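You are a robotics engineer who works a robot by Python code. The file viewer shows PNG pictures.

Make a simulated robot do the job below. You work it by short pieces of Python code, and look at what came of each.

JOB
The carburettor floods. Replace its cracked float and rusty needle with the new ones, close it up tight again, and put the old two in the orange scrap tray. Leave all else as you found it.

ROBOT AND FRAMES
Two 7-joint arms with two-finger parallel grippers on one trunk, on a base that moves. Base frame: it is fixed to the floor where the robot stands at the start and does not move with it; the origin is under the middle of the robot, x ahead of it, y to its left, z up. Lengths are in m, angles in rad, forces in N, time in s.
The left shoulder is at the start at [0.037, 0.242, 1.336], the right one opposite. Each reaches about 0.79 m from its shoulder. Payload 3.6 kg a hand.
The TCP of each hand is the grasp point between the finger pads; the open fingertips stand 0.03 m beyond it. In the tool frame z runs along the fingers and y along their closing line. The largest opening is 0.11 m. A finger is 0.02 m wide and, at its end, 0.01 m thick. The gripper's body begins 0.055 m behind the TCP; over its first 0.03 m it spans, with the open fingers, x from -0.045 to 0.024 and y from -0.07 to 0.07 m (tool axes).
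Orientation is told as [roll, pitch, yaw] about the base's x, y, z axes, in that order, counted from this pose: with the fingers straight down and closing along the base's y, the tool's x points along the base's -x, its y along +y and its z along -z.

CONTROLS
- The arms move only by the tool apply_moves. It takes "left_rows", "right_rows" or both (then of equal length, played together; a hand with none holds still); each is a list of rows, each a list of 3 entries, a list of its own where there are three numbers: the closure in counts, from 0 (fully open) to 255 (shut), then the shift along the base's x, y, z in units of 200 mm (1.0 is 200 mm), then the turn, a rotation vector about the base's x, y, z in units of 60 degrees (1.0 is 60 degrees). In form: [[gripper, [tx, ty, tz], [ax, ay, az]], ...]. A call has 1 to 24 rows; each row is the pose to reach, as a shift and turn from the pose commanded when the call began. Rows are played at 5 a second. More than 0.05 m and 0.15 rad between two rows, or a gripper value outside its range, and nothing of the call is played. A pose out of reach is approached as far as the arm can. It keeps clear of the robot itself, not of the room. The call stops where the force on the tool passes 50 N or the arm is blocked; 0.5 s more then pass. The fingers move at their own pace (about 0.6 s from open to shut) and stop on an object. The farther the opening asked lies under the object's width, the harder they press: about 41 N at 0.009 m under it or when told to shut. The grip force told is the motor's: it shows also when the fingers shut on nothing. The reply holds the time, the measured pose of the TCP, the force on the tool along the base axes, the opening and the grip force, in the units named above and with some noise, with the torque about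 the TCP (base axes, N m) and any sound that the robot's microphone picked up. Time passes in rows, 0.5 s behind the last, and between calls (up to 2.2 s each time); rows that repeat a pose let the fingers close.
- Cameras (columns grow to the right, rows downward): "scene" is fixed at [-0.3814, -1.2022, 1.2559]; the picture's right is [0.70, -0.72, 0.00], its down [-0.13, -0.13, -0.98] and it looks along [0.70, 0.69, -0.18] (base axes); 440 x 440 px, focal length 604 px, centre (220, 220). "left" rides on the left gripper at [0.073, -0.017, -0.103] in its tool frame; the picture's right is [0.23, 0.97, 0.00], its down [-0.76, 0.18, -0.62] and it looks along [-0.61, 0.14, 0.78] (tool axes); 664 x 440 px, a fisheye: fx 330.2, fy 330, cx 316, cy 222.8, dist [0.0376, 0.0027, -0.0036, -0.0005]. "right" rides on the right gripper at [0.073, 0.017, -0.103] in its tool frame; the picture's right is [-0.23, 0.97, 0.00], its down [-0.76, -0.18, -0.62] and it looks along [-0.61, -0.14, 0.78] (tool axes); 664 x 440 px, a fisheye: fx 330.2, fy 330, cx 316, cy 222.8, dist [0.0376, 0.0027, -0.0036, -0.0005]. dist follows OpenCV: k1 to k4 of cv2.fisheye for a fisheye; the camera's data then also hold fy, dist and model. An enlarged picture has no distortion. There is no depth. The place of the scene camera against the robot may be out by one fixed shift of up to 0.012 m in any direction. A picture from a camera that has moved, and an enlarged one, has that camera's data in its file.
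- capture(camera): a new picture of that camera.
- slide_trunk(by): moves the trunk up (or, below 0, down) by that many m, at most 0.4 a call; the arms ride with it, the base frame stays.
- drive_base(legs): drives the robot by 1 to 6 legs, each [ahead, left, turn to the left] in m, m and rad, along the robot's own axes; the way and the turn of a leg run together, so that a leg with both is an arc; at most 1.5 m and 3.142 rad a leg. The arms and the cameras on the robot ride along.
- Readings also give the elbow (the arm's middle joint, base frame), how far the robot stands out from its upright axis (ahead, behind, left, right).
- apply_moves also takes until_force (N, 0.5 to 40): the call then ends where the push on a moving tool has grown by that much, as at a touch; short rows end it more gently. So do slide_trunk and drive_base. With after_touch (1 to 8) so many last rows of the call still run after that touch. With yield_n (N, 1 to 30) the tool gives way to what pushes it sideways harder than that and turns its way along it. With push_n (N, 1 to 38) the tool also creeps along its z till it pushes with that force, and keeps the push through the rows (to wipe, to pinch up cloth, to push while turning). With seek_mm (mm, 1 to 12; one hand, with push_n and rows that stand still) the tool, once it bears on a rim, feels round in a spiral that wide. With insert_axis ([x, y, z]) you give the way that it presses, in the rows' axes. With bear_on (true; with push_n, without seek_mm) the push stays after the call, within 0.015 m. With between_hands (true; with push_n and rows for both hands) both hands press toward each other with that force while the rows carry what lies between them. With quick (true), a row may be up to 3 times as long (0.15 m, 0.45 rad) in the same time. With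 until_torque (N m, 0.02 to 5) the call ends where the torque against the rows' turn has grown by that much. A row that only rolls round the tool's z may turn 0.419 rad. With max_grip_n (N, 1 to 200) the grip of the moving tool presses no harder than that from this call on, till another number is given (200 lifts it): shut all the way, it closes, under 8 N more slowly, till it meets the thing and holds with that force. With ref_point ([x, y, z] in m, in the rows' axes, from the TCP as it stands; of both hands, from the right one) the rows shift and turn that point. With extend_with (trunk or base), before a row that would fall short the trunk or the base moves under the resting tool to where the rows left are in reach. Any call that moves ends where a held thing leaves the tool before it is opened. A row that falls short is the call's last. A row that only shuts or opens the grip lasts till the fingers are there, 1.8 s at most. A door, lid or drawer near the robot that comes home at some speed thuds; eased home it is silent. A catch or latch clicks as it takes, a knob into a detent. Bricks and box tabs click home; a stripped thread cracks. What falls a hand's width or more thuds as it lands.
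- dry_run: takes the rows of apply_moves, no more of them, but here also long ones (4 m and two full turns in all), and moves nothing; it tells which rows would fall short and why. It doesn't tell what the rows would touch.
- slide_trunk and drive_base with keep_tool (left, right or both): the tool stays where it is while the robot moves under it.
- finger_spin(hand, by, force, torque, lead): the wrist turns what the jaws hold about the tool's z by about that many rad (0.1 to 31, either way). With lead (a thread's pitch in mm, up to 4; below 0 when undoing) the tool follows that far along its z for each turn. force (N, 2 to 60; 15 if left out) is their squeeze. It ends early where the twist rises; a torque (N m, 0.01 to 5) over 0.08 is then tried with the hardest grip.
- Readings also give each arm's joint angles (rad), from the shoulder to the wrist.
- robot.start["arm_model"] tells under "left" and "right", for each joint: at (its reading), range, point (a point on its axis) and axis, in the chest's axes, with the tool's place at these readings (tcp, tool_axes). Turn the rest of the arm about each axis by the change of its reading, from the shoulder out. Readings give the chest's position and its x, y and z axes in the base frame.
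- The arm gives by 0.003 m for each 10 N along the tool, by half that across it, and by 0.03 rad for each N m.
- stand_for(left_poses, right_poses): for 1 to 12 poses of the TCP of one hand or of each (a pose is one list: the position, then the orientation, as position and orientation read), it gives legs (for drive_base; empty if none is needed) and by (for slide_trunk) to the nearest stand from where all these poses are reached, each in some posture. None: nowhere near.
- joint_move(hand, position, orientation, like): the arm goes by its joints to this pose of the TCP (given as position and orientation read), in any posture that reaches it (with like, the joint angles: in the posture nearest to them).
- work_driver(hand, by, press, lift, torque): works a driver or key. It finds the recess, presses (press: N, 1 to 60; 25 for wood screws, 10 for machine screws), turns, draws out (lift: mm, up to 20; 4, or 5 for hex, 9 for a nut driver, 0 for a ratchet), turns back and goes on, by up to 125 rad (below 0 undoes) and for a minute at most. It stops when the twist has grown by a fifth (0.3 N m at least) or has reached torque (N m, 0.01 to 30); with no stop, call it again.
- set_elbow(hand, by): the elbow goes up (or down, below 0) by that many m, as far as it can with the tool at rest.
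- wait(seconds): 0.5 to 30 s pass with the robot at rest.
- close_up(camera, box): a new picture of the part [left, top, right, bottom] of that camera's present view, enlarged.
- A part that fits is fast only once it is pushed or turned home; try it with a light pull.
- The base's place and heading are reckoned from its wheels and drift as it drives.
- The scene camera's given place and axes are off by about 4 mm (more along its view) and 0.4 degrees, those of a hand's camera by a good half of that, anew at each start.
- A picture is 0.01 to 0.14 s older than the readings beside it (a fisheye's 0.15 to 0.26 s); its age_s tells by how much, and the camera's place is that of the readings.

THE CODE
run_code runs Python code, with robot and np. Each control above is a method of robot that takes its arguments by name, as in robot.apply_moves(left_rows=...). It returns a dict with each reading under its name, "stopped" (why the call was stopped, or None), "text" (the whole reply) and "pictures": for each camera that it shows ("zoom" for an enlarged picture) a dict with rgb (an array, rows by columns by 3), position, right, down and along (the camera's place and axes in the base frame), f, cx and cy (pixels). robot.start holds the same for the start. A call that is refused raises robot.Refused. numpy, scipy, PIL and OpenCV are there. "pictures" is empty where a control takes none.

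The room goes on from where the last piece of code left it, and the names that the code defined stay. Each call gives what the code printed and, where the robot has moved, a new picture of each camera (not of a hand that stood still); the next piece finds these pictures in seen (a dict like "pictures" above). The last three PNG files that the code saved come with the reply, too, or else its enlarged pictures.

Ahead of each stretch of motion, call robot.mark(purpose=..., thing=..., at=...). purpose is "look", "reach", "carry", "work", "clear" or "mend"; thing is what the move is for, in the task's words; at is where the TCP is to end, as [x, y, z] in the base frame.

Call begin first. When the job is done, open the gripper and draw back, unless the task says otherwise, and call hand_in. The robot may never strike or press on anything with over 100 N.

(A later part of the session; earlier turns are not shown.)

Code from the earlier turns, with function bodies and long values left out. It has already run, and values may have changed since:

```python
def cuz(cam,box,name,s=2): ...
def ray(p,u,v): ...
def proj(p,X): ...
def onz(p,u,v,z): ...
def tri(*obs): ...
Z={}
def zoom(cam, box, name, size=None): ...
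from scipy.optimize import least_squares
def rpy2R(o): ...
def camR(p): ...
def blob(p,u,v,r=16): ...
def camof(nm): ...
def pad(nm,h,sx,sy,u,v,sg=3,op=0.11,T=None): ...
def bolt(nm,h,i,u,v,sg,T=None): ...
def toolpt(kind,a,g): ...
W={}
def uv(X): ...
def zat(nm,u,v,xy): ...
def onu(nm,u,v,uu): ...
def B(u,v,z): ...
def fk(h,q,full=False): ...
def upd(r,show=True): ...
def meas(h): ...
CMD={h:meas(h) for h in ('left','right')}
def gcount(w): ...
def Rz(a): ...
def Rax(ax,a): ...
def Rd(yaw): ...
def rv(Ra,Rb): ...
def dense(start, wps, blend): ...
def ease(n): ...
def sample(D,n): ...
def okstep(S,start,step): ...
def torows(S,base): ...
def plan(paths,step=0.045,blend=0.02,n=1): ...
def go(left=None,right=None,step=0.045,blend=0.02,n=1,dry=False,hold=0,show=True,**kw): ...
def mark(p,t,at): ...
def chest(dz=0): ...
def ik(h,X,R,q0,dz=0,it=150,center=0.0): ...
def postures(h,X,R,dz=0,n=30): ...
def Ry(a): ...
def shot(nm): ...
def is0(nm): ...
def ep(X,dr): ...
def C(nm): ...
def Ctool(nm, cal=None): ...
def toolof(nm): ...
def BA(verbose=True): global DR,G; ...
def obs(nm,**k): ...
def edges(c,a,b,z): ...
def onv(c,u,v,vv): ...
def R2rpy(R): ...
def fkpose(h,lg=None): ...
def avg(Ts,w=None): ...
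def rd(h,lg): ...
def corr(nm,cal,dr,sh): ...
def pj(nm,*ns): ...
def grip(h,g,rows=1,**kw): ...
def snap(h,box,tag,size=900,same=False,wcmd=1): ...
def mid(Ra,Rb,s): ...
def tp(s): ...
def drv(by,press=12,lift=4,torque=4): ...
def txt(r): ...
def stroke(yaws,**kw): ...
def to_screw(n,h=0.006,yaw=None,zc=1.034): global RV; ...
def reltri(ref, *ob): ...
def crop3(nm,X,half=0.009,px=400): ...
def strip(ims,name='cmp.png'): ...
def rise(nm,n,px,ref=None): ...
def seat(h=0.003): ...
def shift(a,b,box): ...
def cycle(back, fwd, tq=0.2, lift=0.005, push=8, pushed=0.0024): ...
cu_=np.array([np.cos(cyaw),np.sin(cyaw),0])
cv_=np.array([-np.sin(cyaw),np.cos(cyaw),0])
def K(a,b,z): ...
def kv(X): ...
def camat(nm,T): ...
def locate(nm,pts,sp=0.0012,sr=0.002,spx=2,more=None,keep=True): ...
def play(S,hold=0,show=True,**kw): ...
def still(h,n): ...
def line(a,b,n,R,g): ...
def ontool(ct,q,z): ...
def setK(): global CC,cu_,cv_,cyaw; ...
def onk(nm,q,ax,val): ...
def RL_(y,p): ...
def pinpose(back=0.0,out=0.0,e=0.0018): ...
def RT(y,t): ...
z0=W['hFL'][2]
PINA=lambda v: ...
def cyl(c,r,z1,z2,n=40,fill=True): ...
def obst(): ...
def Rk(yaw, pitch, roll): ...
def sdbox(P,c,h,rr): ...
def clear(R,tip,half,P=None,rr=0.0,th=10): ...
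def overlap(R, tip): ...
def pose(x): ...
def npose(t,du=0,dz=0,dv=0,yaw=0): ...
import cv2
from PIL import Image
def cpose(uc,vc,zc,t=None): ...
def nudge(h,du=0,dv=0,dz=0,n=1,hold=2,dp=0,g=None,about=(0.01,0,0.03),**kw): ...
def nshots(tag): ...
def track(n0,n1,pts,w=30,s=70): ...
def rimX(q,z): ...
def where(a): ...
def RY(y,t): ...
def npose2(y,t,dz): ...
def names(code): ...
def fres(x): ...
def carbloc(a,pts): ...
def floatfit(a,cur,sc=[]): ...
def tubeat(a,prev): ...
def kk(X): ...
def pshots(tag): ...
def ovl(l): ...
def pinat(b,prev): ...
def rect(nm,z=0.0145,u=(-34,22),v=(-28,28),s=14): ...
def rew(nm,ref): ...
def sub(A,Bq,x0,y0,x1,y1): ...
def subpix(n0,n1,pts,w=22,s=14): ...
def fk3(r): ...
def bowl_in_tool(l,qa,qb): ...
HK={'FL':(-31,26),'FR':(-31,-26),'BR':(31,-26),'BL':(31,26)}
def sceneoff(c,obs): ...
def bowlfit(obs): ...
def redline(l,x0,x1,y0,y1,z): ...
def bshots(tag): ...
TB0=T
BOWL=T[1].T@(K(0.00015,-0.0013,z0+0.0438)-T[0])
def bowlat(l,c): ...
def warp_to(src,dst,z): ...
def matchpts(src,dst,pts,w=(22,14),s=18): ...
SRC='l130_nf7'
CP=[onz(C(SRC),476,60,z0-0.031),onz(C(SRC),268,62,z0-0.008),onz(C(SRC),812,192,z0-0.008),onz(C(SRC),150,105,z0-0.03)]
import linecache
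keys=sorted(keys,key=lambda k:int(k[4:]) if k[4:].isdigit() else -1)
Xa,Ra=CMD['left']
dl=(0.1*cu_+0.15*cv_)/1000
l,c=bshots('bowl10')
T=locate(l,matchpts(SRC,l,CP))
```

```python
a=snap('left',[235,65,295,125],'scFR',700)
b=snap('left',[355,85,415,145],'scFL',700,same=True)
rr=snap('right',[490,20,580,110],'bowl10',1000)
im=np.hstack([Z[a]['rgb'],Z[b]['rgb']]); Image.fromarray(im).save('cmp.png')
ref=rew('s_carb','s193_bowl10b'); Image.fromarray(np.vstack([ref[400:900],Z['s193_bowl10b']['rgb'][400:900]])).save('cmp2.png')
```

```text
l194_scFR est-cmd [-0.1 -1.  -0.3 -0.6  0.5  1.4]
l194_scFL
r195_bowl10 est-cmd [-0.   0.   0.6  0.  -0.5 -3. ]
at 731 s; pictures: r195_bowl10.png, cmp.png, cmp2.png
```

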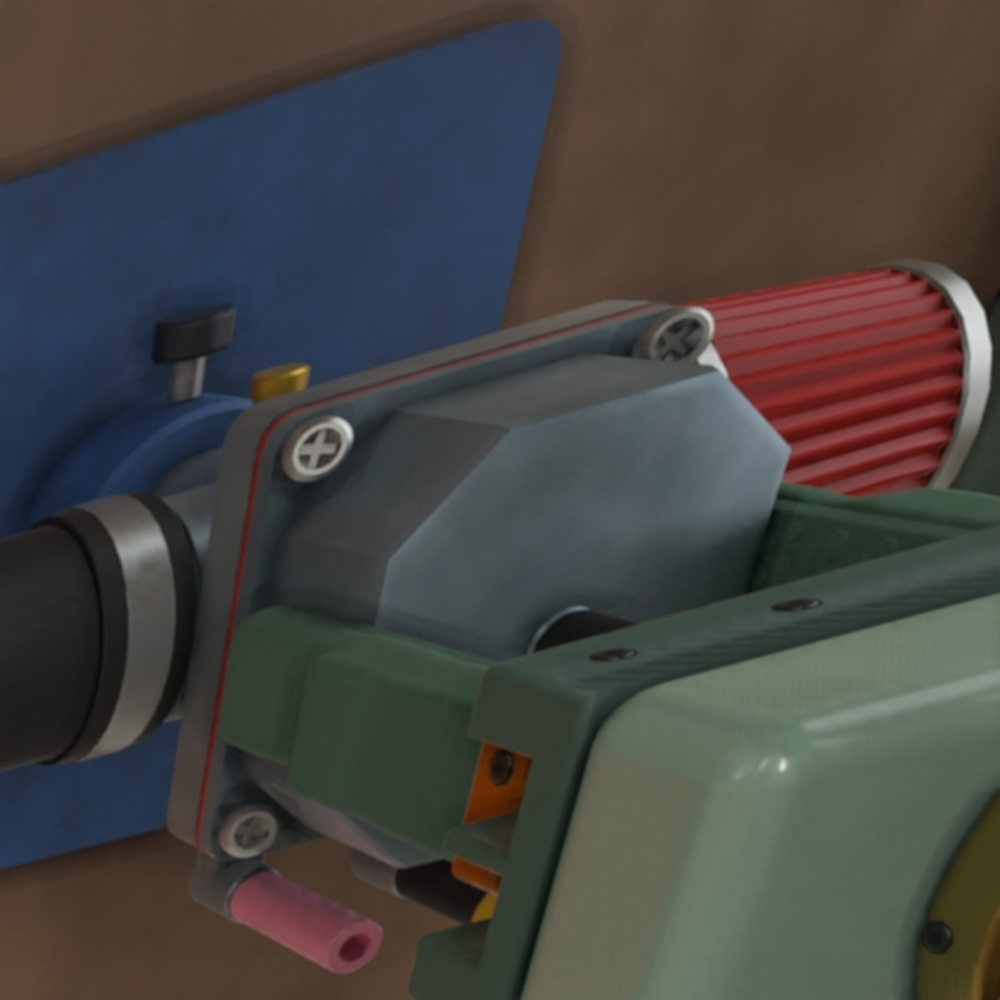

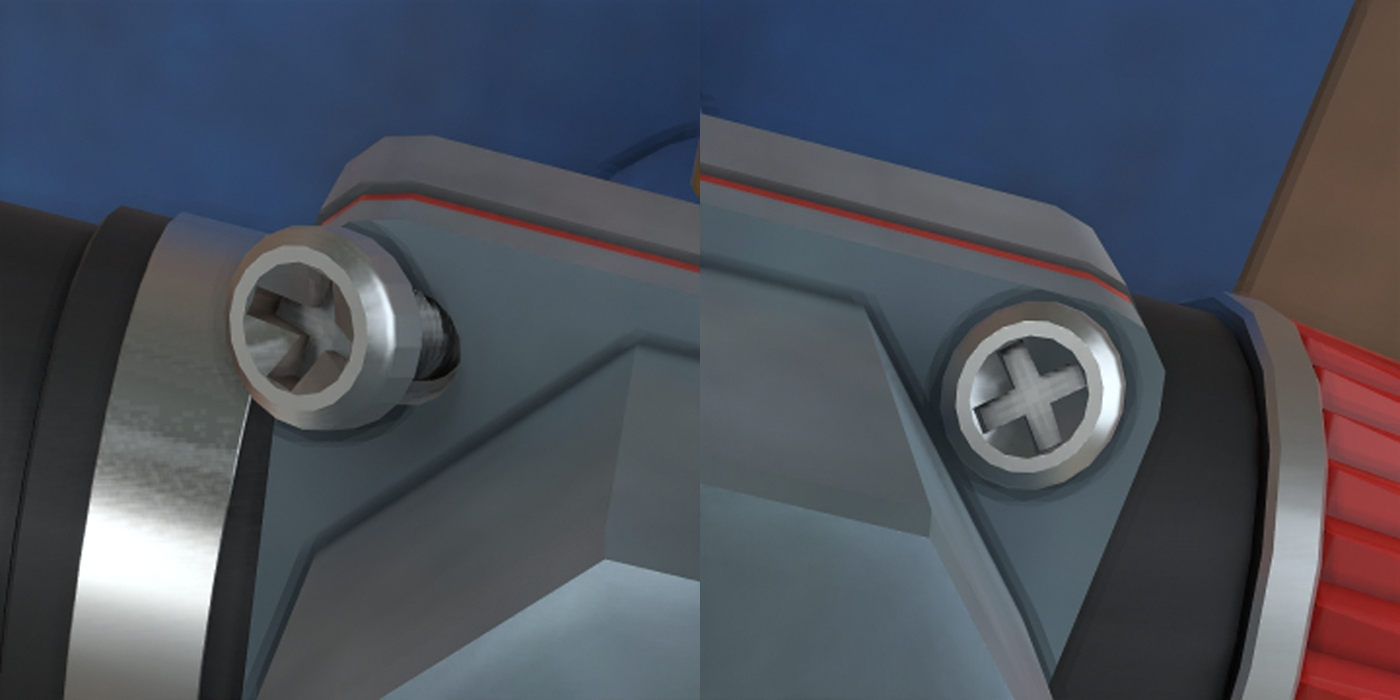

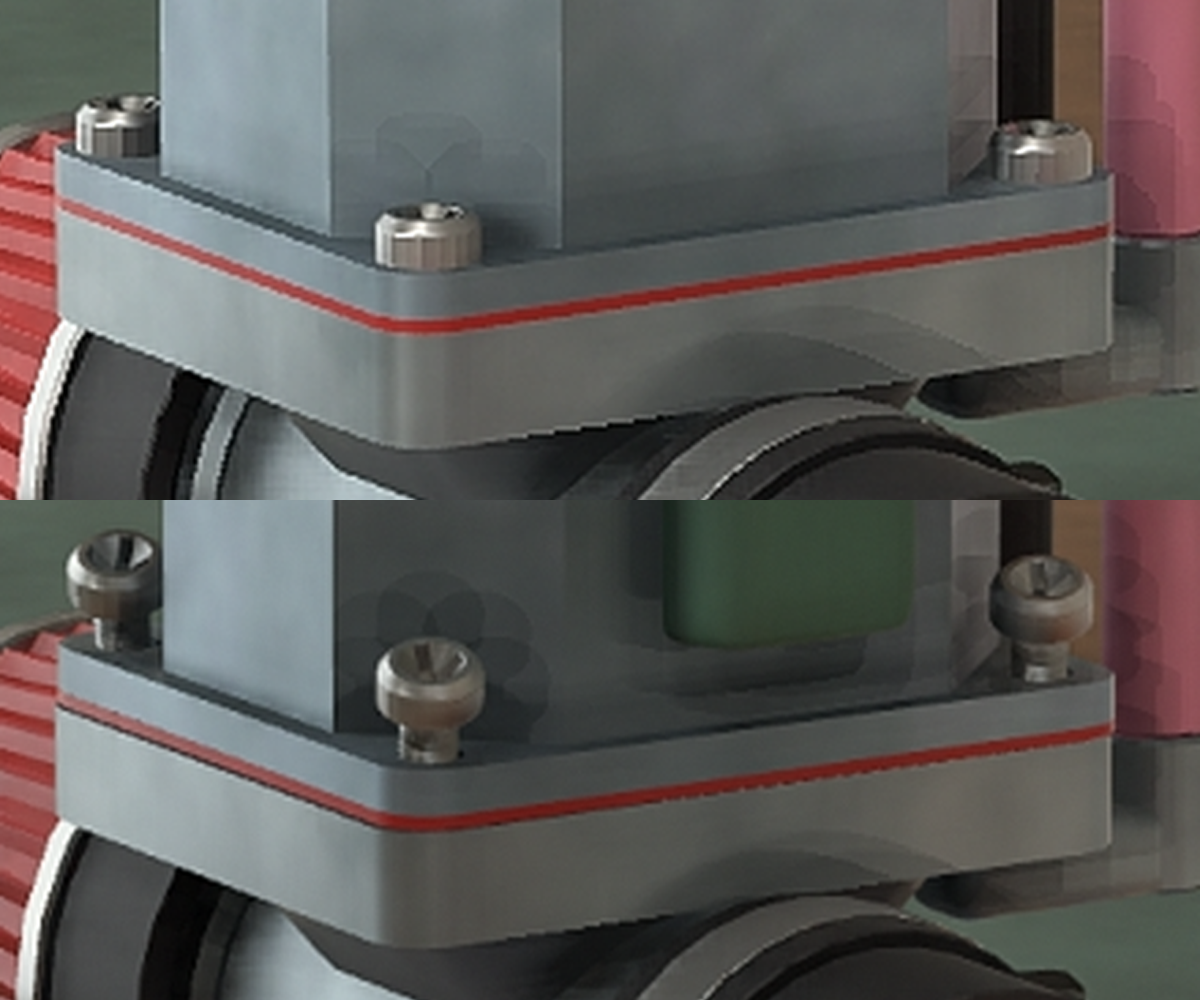

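```python
so2=np.array([429,716])-proj(C('s190_bowl9b'),W['hFR']); print('scene off',so2, np.array([124,603])-proj(C('s190_bowl9b'),W['hFL']), np.array([1038,629])-proj(C('s190_bowl9b'),W['hBR']))
sc='s193_bowl10b'
def tri2(obs):
    f=lambda X: np.concatenate([(proj(C(n),X)-np.array(q))/s for n,q,s in obs])
    s=least_squares(f,W['hFR'],x_scale=1e-3); return s.x,np.round(s.fun,1)
for k,obs in dict(FR=[(a,(298,325),3),(sc,np.array((431,560))-so2,1.5)],FL=[(b,(322,397),3),(sc,np.array((118,452))-so2,1.5)]).items():
    X,res=tri2(obs); print(k,kk(X),kk(X)-np.r_[HK[k],0],res, 'right cam pred',proj(C(rr),X))
for q in [(316,450),(677,341),(247,833)]: print(kk(onz(C(rr),*q,z0+0.0142)))
```

```text
scene off [ 1.5212 -0.5485] [-2.1993 -0.9101] [-2.3512 -1.0954]
FR [-32.98 -29.47  14.35] [-1.98 -3.47 14.35] [-1.   1.3 -1.4  0.5] right cam pred [329.1955 447.3916]
FL [-33.72  22.71  14.49] [-2.72 -3.29 14.49] [-0.4  0.4 -0.5  0.1] right cam pred [688.8032 339.0923]
[-33.12 -31.4   14.2 ]
[-33.87  21.19  14.2 ]
[ 28.39 -31.5   14.2 ]
at 731 s; pictures: none, as the robot has not moved
```

```python
Xa,Ra=CMD['left']=(Xa+dl+[0,0,-0.0085],Ra) if False else CMD['left']
print(Xa, R2rpy(Ra))
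mark('mend','float bowl',Xa+[0,0,0.0075])
r=play({'left':[(Xa+[0,0,z/1000],Ra,255) for z in (1.5,3.5,5.5,7.3)]},hold=1,until_force=8)
l,c=bshots('bowl11')
T=locate(l,matchpts(SRC,l,CP)); print('bowl',kk(T[0]+T[1]@BOWL),'rot',np.degrees(rv(TB0[1],T[1])))
s2=snap('scene',[185,228,239,250],'bowl11b',1200)
```

```text
[ 0.4229 -0.3909  1.0318] [-0.0020000000000000295, 0.0040000000000000036, -0.231]
rows 5 t 732.4 stopped None []
  left [0.4227, -0.3936, 1.0385] [-0.002, 0.003, -0.231] F [0.5, -0.3, -1.5] T [-0.01, -0.03, 0.02] op 0.0574 g 32.3 err mm [-0.2 -2.7 -0.6]
l196_bowl11 est-cmd [-0.2 -1.1 -0.8 -0.7 -0.6  1.1]
s197_bowl11
[2 1] 0.94; [2 1] 0.9; [5 2] 0.96; [1 1] 0.99; 
locate d [ 0.  -0.4 -0.9  0.  -0.1  0.1] res [ 0.5 -0.   0.1  0.1 -1.1 -0.4  0.4  0.1]
bowl [0.42 0.56 6.23] rot [-0.1285 -0.035  -0.0091]
s198_bowl11b
at 732 s; pictures: scene, left, l196_bowl11.png, s197_bowl11.png, s198_bowl11b.png
```

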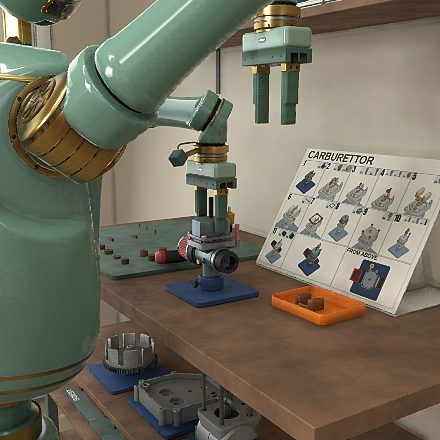

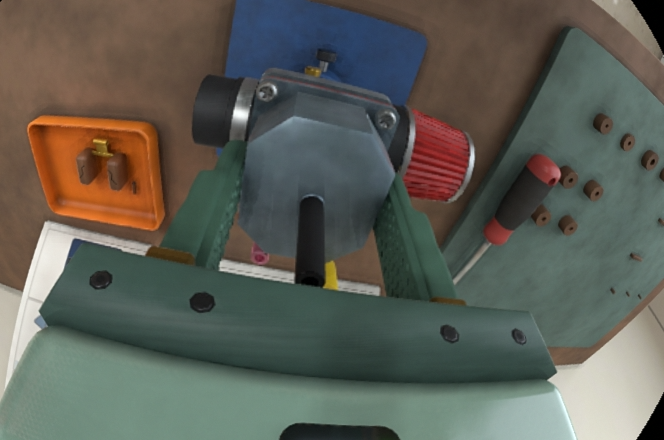

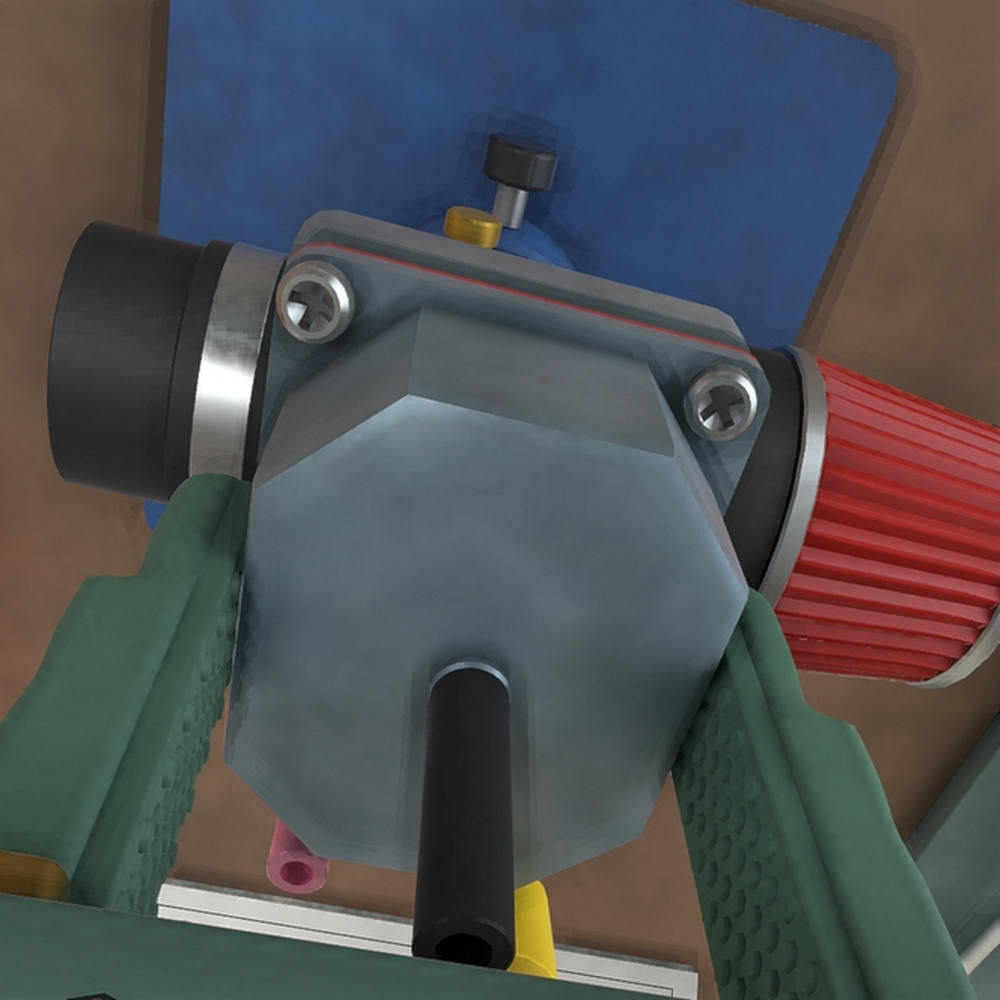

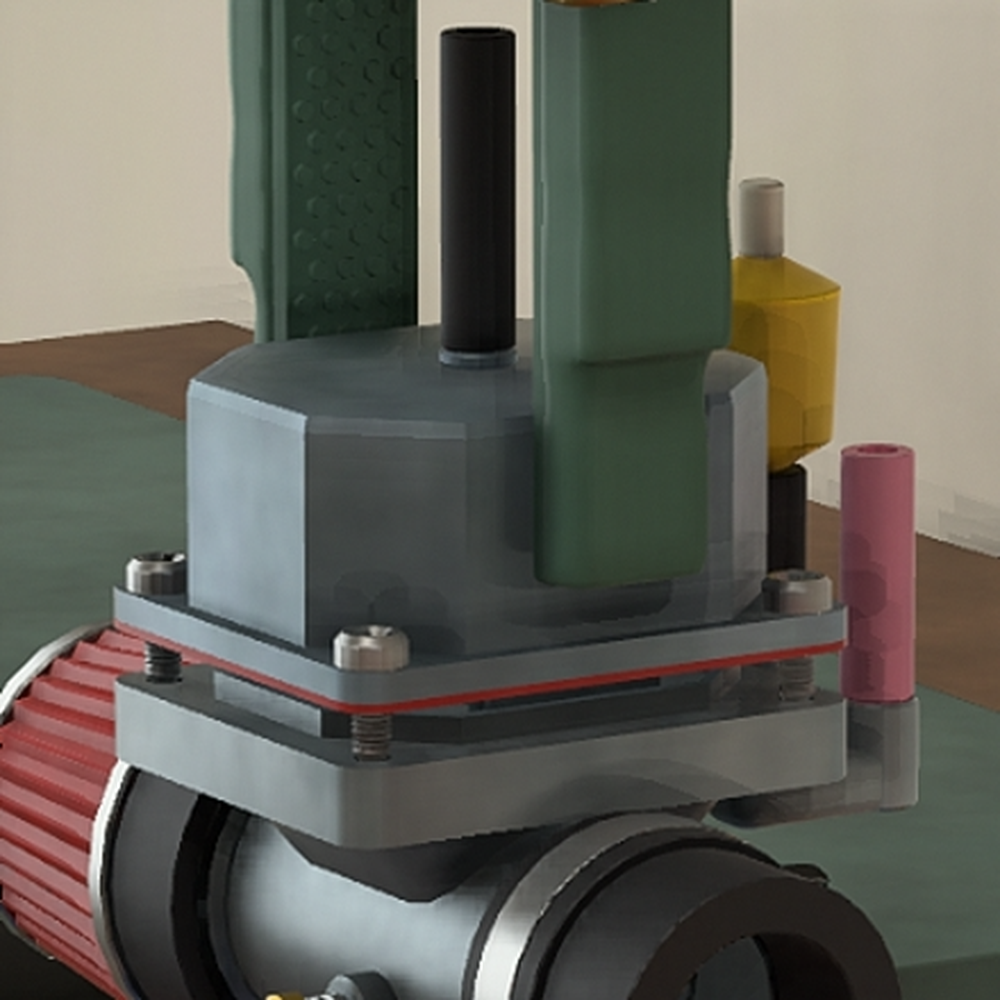

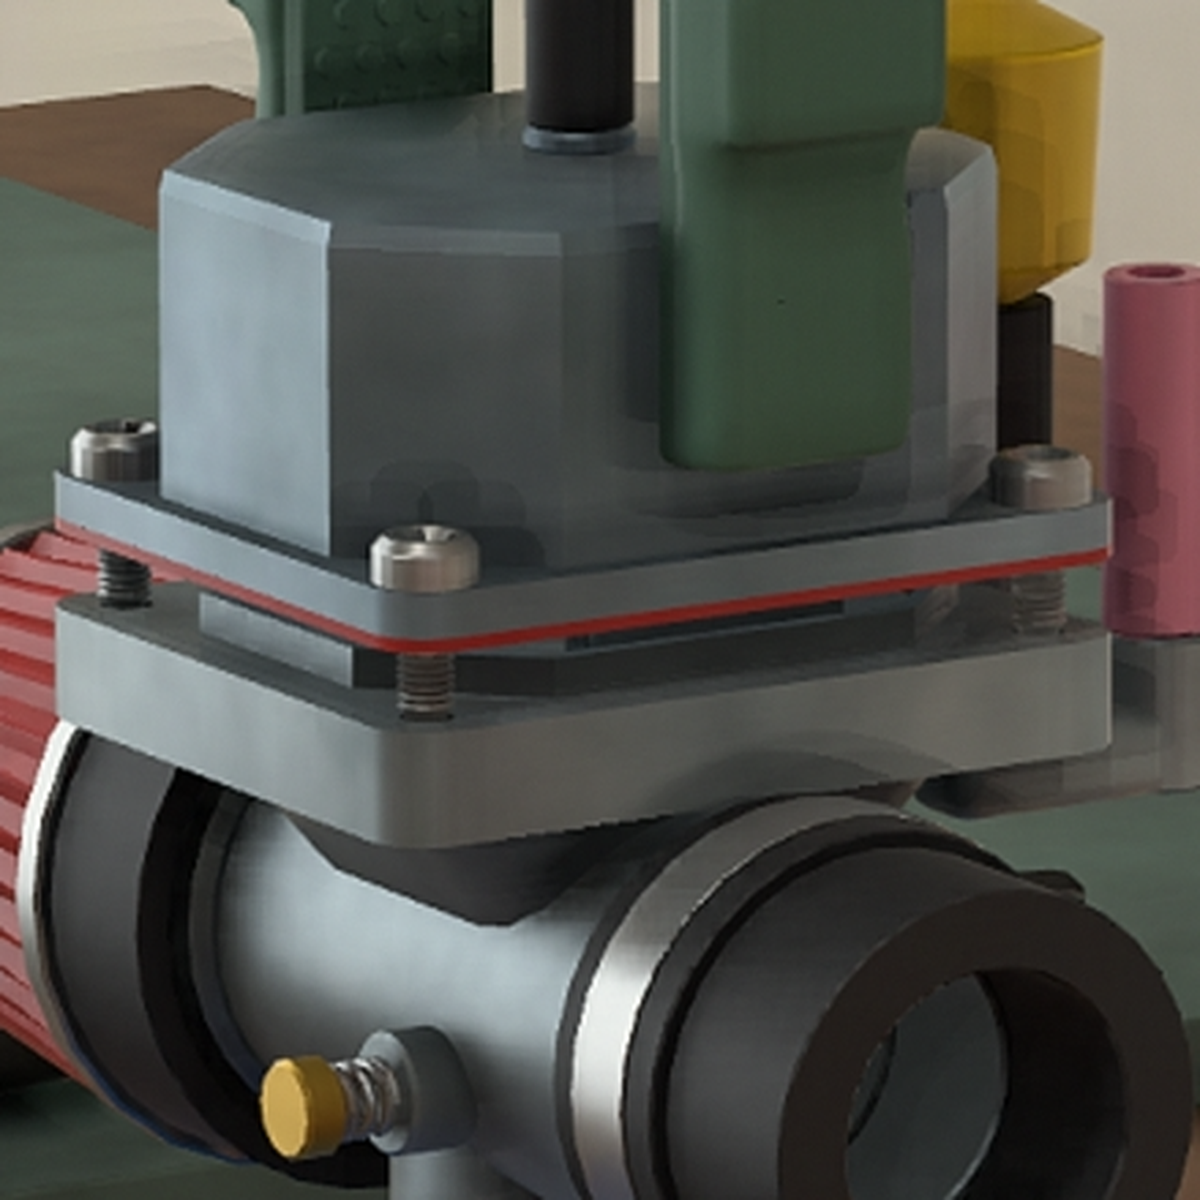

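```python
a=snap('left',[235,65,295,125],'scFR',700)
b=snap('left',[355,85,415,145],'scFL',700,same=True)
T=locate(a,[(X,proj(C(a),X)) for X in []]) if False else None
im=np.hstack([Z[a]['rgb'],Z[b]['rgb']]); Image.fromarray(im).save('cmp.png')
for k,q in dict(FR=(310,304),FL=(718,408)).items():
    for zz in (14.8,15.3,15.8): print(k,zz,kk(onz(C(l),*q,z0+zz/1000))-np.r_[HK[k],0])
```

```text
l199_scFR est-cmd [-0.2 -1.1 -0.8 -0.7 -0.6  1.1]
l199_scFL
FR 14.8 [-0.43 -0.92 14.8 ]
FR 15.3 [-0.58 -0.87 15.3 ]
FR 15.8 [-0.74 -0.83 15.8 ]
FL 14.8 [-0.07 -0.83 14.8 ]
FL 15.3 [-0.22 -0.98 15.3 ]
FL 15.8 [-0.38 -1.13 15.8 ]
at 732 s; pictures: l199_scFR.png, l199_scFL.png, cmp.png
```

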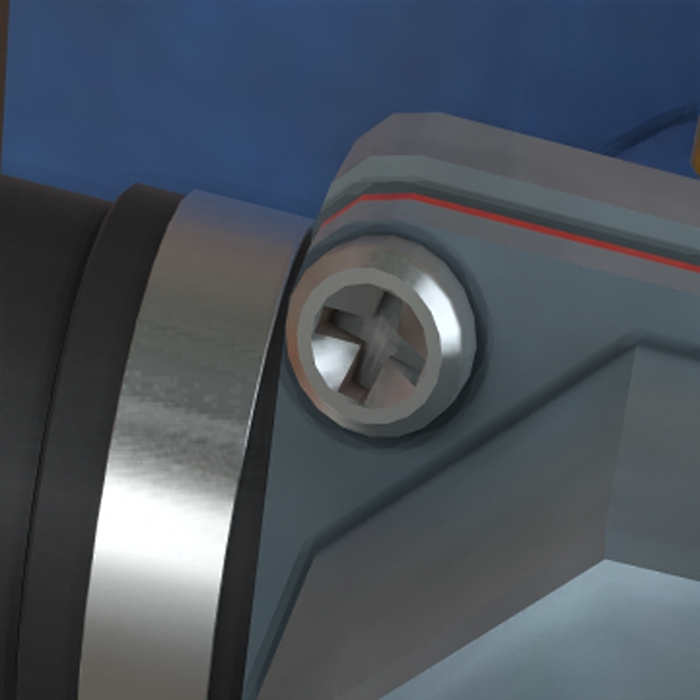

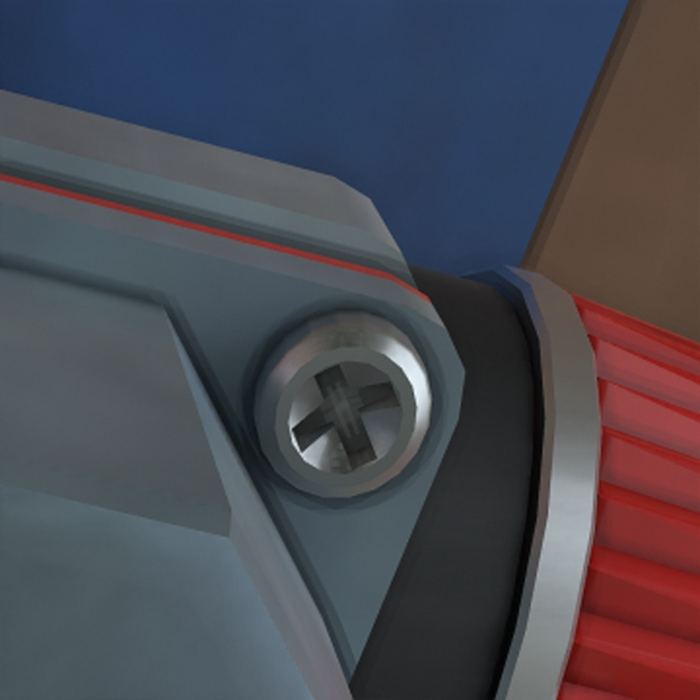

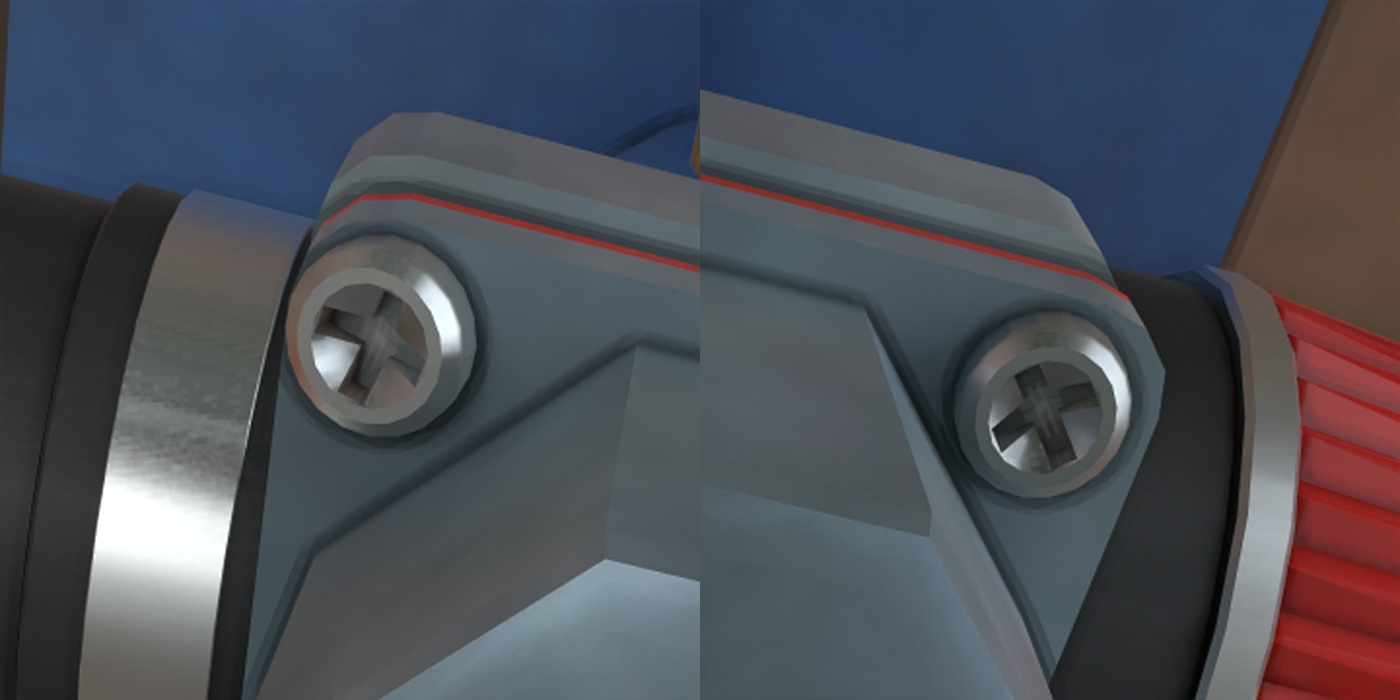

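```python
def scrpos(tag):
    l,c=bshots(tag); s2=snap('scene',[185,228,239,250],tag+'b',1200)
    # bowl shift in the scene picture against the screwed-down state
    ref=cv2.cvtColor(rew('s193_bowl10b',s2),cv2.COLOR_RGB2GRAY); cur=cv2.cvtColor(Z[s2]['rgb'],cv2.COLOR_RGB2GRAY)
    m=cv2.matchTemplate(cur[100:340,120:400],ref[225:315,150:360],cv2.TM_CCOEFF_NORMED); _,sc_,_,lc=cv2.minMaxLoc(m)
    d=np.array([120+lc[0]-150,100+lc[1]-225]); print('scene shift',d,round(sc_,2))
    T=locate(l,matchpts(SRC,l,CP),more=[(s2,BOWL,proj(C(s2),K(0.00061,0.00027,z0+0.00034))+d)],spx=1.5)
    bb=kk(T[0]+T[1]@BOWL); print('bowl',bb,'rot',np.round(np.degrees(rv(TB0[1],T[1])),2))
    for k,q in dict(FR=(310,304),FL=(718,408)).items(): print(k,kk(onz(C(l),*q,z0+(bb[2]+8.7)/1000))-np.r_[HK[k],0])
    return l,s2
r=nudge('left',du=0.6,dv=0.9,dz=0,n=1,hold=1)
l,s2=scrpos('bowl12')
```

```text
rows 2 t 732.9 stopped None []
  left [0.4242, -0.3916, 1.0387] [-0.002, 0.003, -0.231] F [-0.8, 0.3, -0.1] T [0.0, 0.03, -0.05] op 0.0574 g 32.7 err mm [ 0.5 -1.4 -0.4]
  mean None
l200_bowl12 est-cmd [ 0.4 -1.3 -0.8 -0.6 -0.3  0.9]
s201_bowl12
s202_bowl12b
scene shift [  4 -80] 0.99
[7 8] 0.95; [8 8] 0.93; [7 8] 0.97; [6 8] 0.99; 
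locate d [-0.9 -1.3  0.3  1.4  0.9 -1.4] res [ 0.3 -1.5  1.4 -0.4 -0.2 -2.   2.4 -1.3 -3.8  1.3]
bowl [0.76 0.42 7.35] rot [-0.04  0.04 -0.1 ]
FR [-0.28 -1.   16.05]
FL [ 0.18 -0.97 16.05]
at 733 s; pictures: scene, l200_bowl12.png, s201_bowl12.png, s202_bowl12b.png
```

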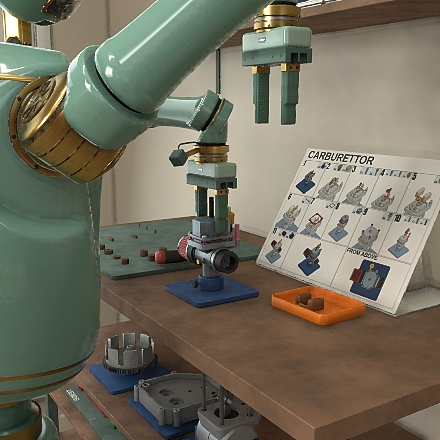

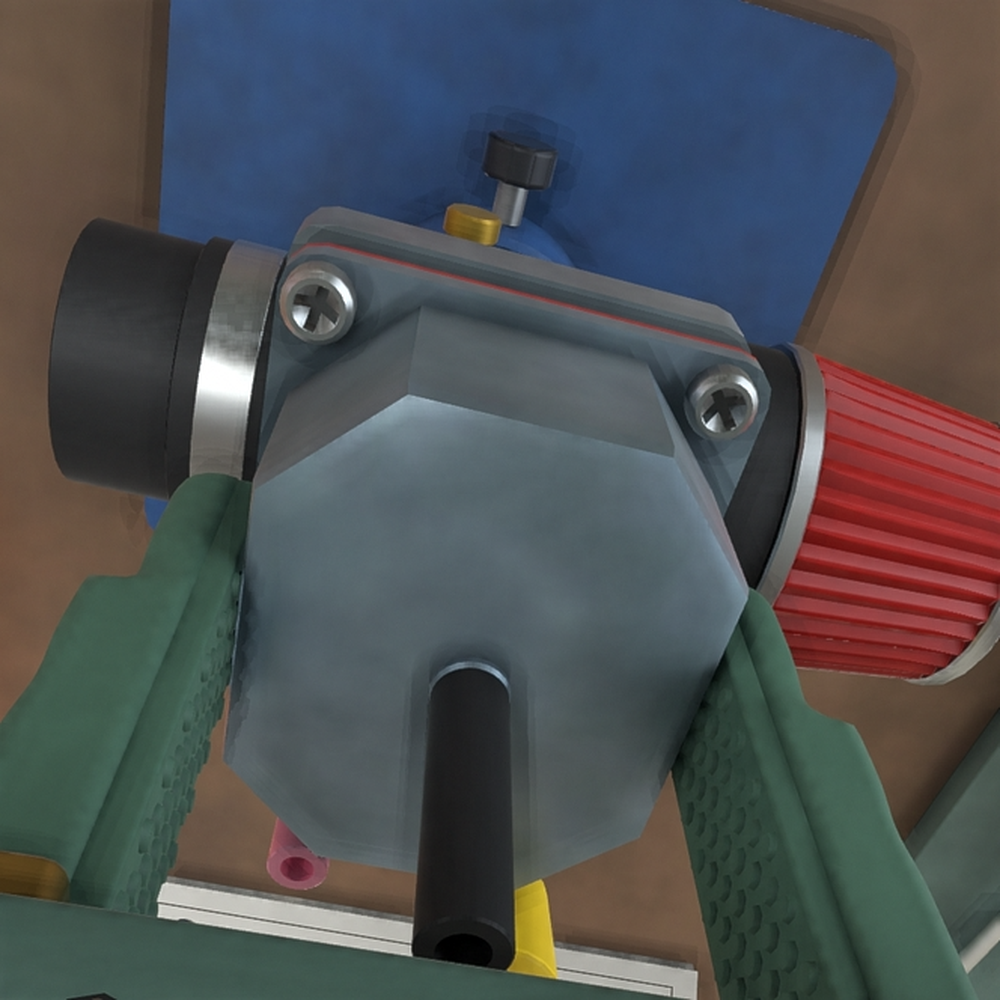

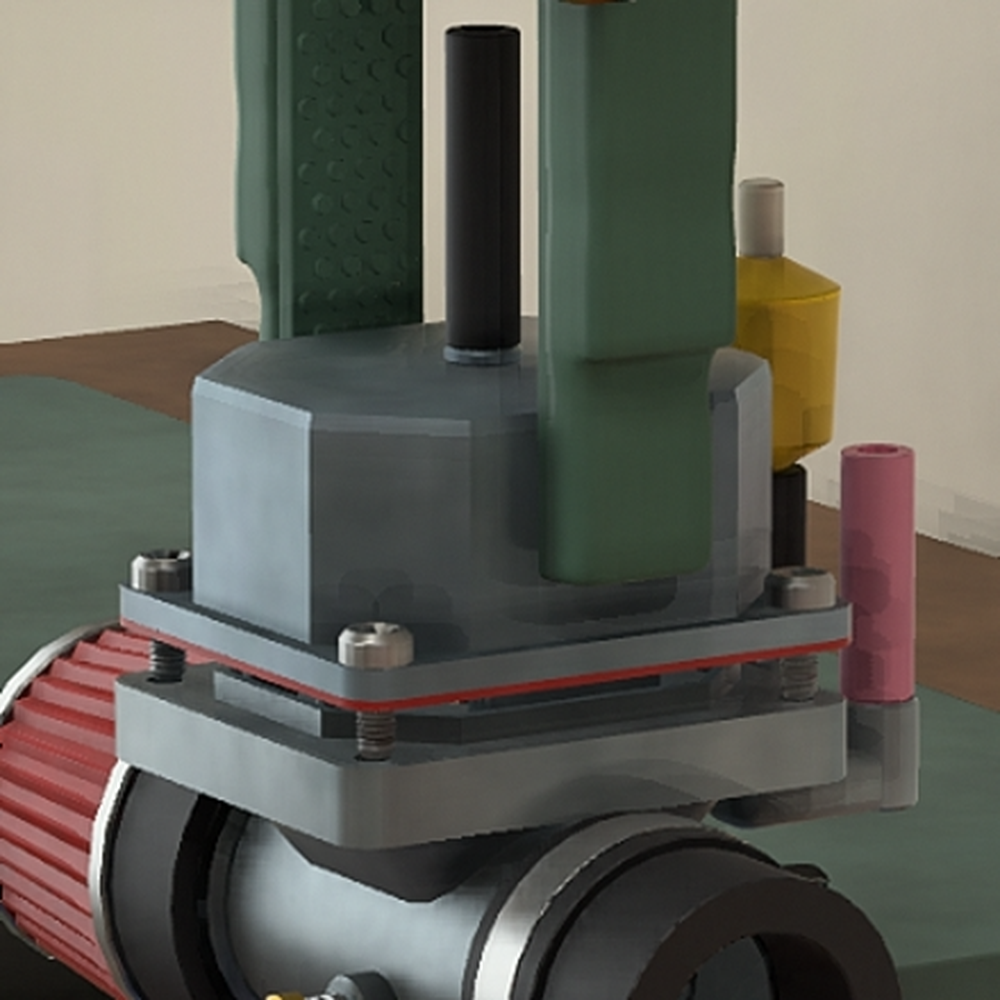

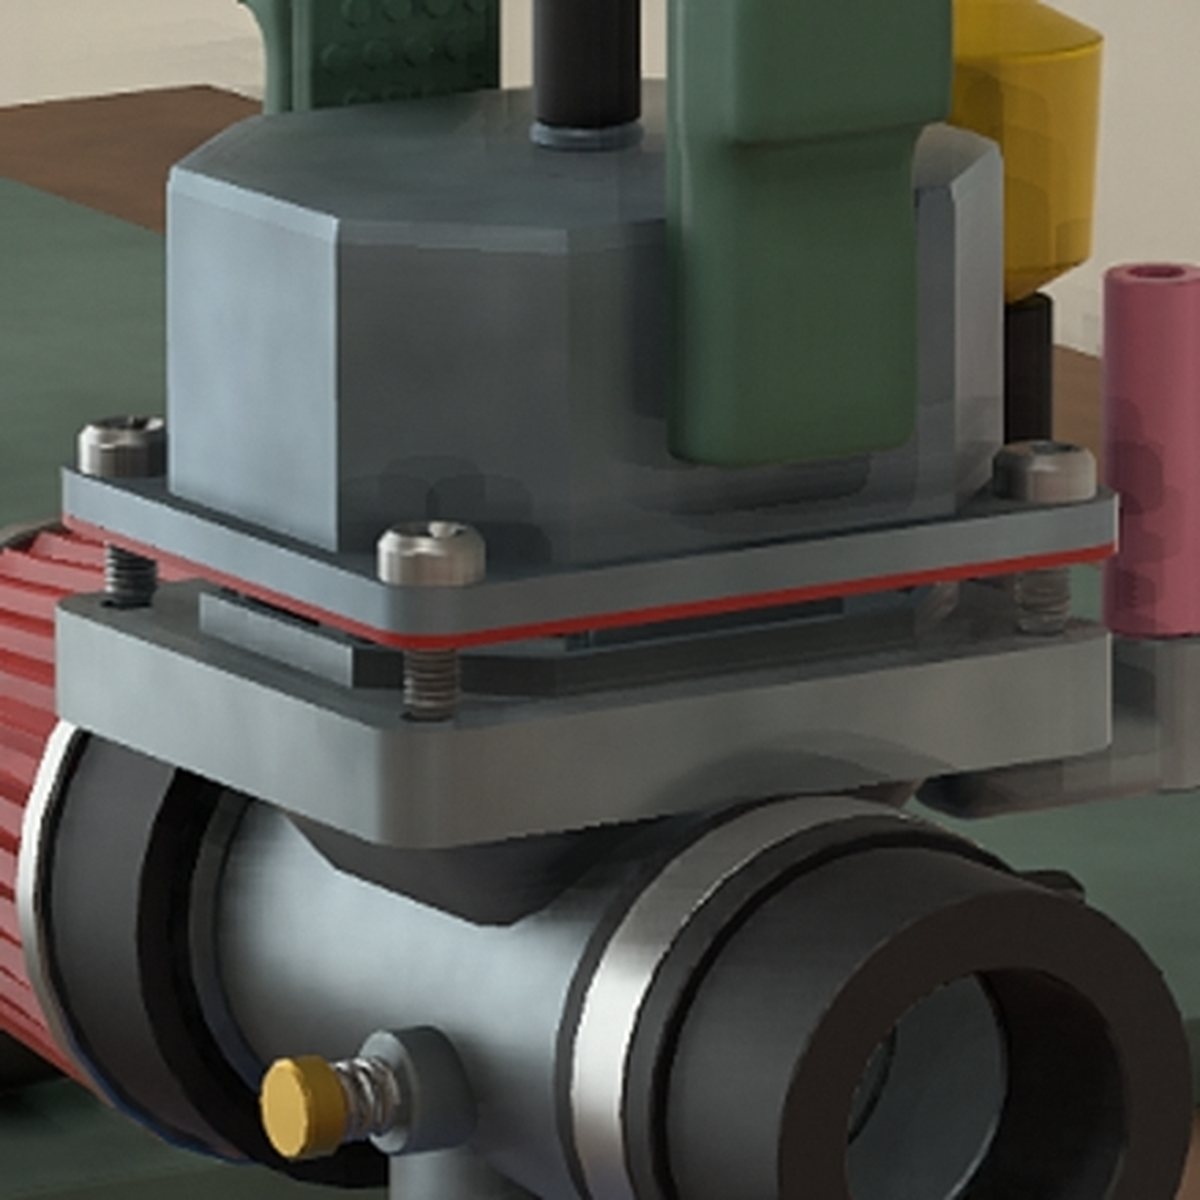

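```python
r=nudge('left',du=-0.05,dv=0.8,dz=-0.3,n=1,hold=1)
l,s2=scrpos('bowl13')
```

```text
rows 2 t 733.4 stopped None []
  left [0.4239, -0.3911, 1.0388] [-0.002, 0.003, -0.229] F [0.2, 0.5, -1.5] T [-0.02, 0.04, 0.0] op 0.0574 g 32.7 err mm [ 0.1 -1.7 -0. ]
  mean None
l203_bowl13 est-cmd [ 0.1 -1.6 -0.2 -0.9 -1.2  1.1]
s204_bowl13
s205_bowl13b
scene shift [ -2 -81] 0.99
[5 1] 0.96; [4 0] 0.93; [6 1] 0.98; [3 1] 0.99; 
locate d [-0.1 -0.7 -0.   0.1  0.  -0. ] res [-0.7 -0.5  0.9  0.5 -1.3 -0.5  1.2 -0.5 -0.4  0.5]
bowl [1.26 1.68 7.22] rot [-0.13 -0.07 -0.02]
FR [ 0.34  0.21 15.92]
FL [ 0.71  0.24 15.92]
at 733 s; pictures: scene, l203_bowl13.png, s204_bowl13.png, s205_bowl13b.png
```

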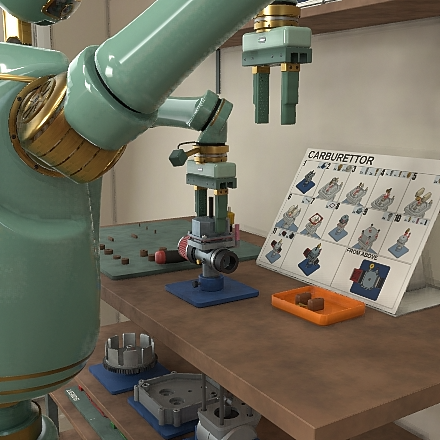

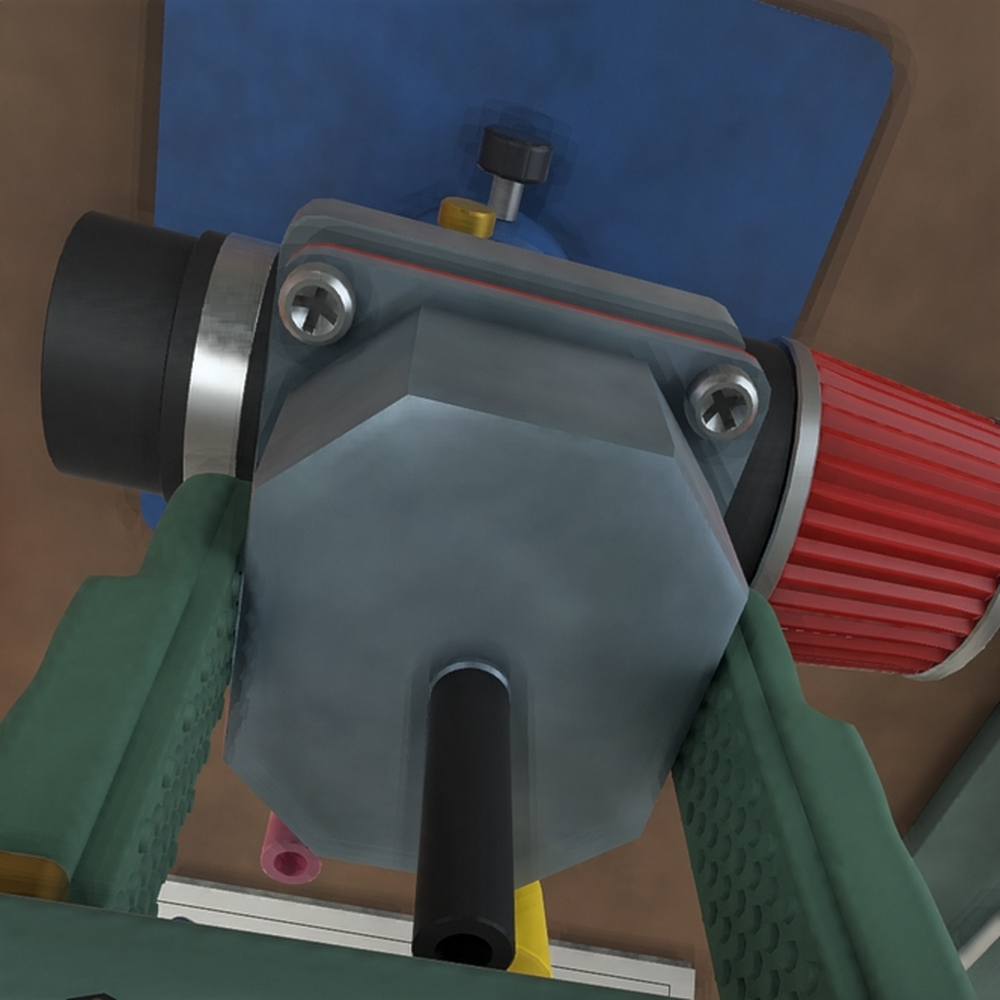

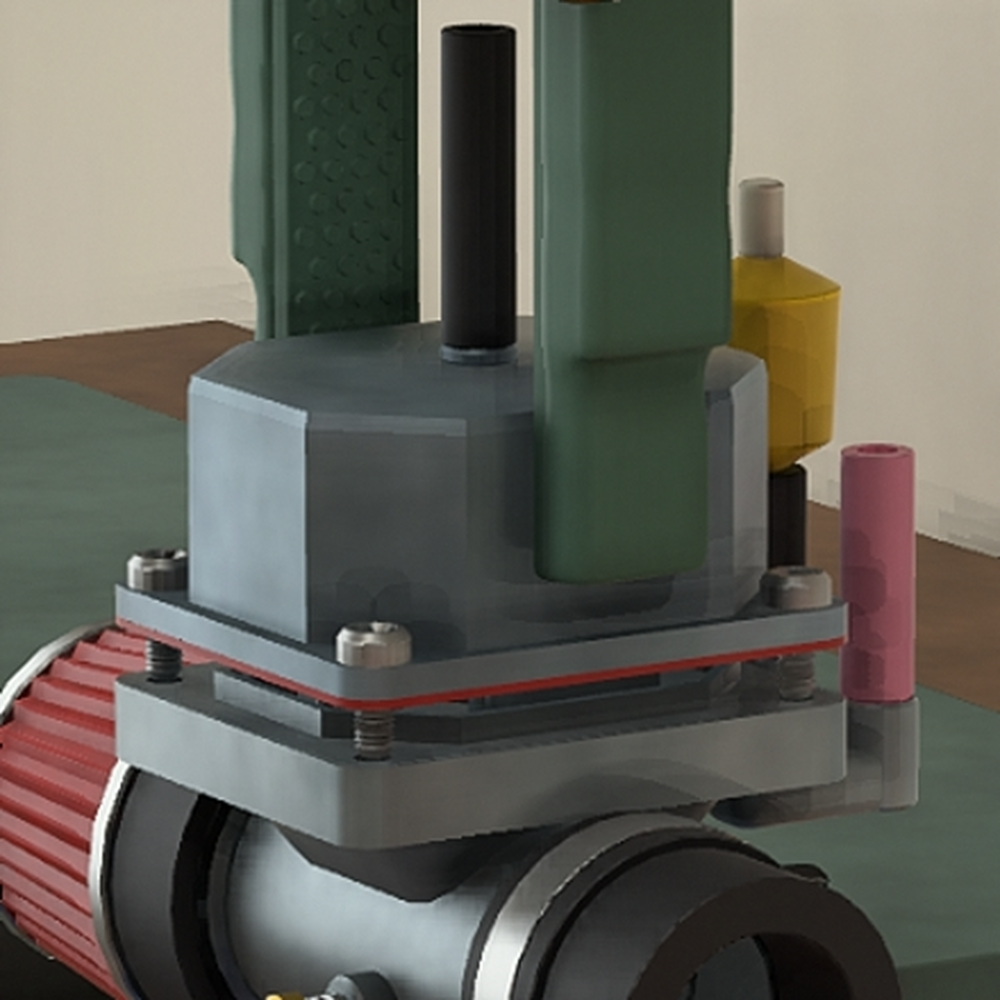

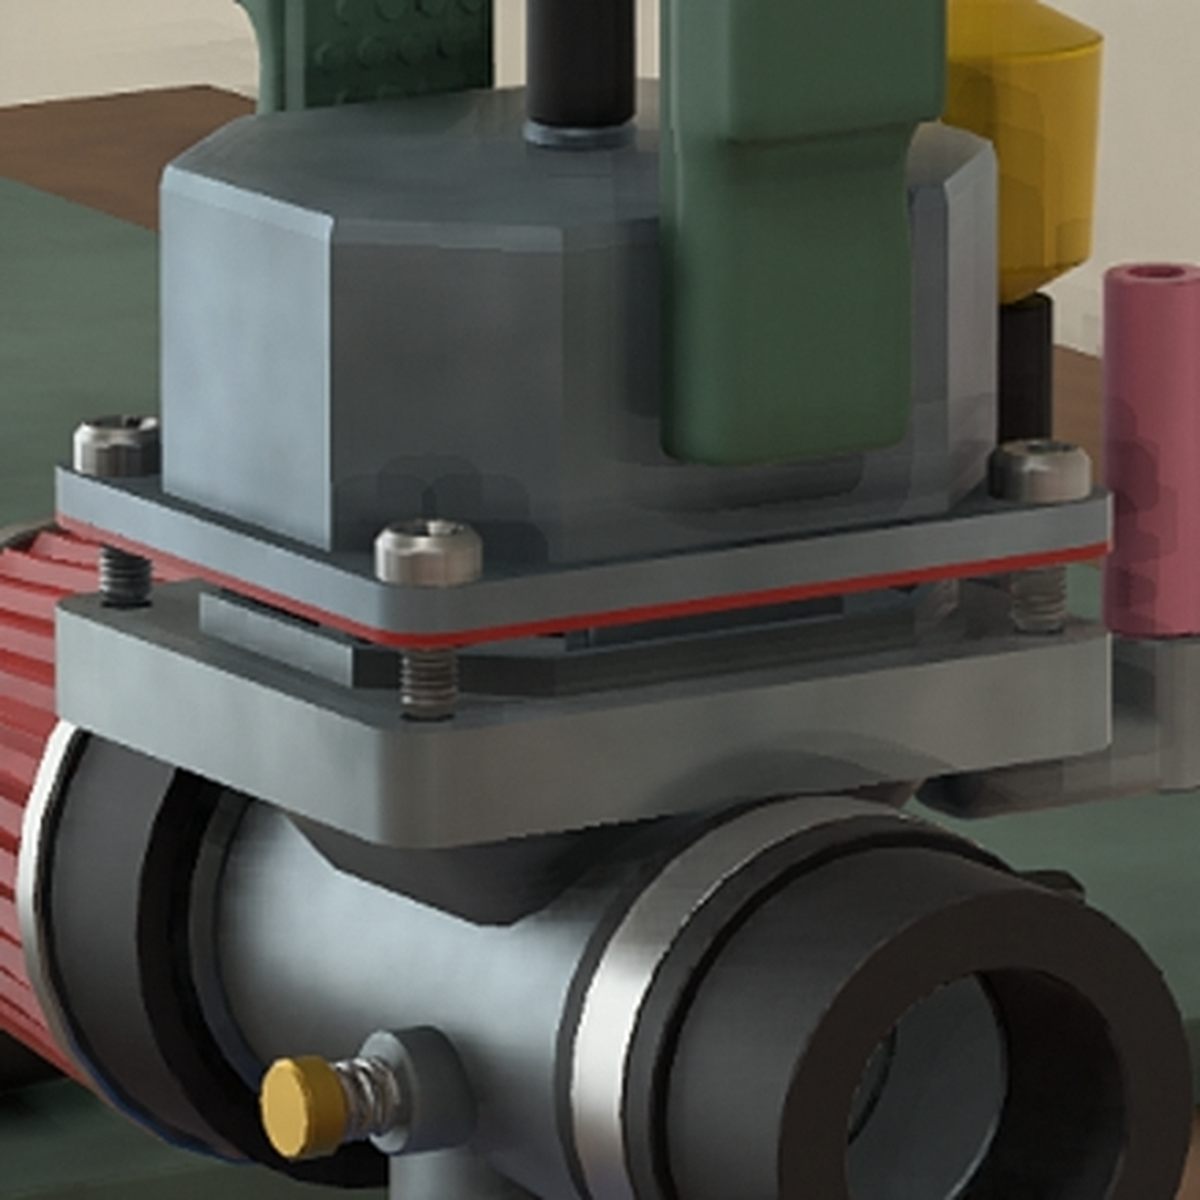

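```python
mark('carry','float bowl',CMD['left'][0]+[0,0,-0.007])
r=nudge('left',du=-0.4,dv=-0.45,dz=-3.3,n=3,hold=1,until_force=4)
l,s2=scrpos('bowl14')
```

```text
rows 4 t 734.4 stopped None []
  left [0.4233, -0.391, 1.0354] [-0.002, 0.003, -0.229] F [-0.9, -0.1, -1.2] T [-0.03, 0.01, 0.0] op 0.0574 g 32.2 err mm [-0.  -1.3 -0.1]
  mean None
l206_bowl14 est-cmd [ 0.3 -0.6 -0.6 -1.  -0.   2.4]
s207_bowl14
s208_bowl14b
scene shift [ -5 -44] 0.99
[ 4 -4] 0.92; [ 5 -5] 0.95; [ 6 -4] 0.98; [ 3 -3] 0.99; 
locate d [ 0.5 -0.6  0.2  0.1 -0.1  0.1] res [ 0.2  0.2 -0.3  0.7 -1.3 -0.   0.9 -0.7  0.4  0.2]
bowl [1.28 2.12 3.84] rot [-0.14 -0.    0.07]
FR [ 0.45  0.62 12.54]
FL [ 0.74  0.67 12.54]
at 734 s; pictures: scene, left, l206_bowl14.png, s207_bowl14.png, s208_bowl14b.png
```

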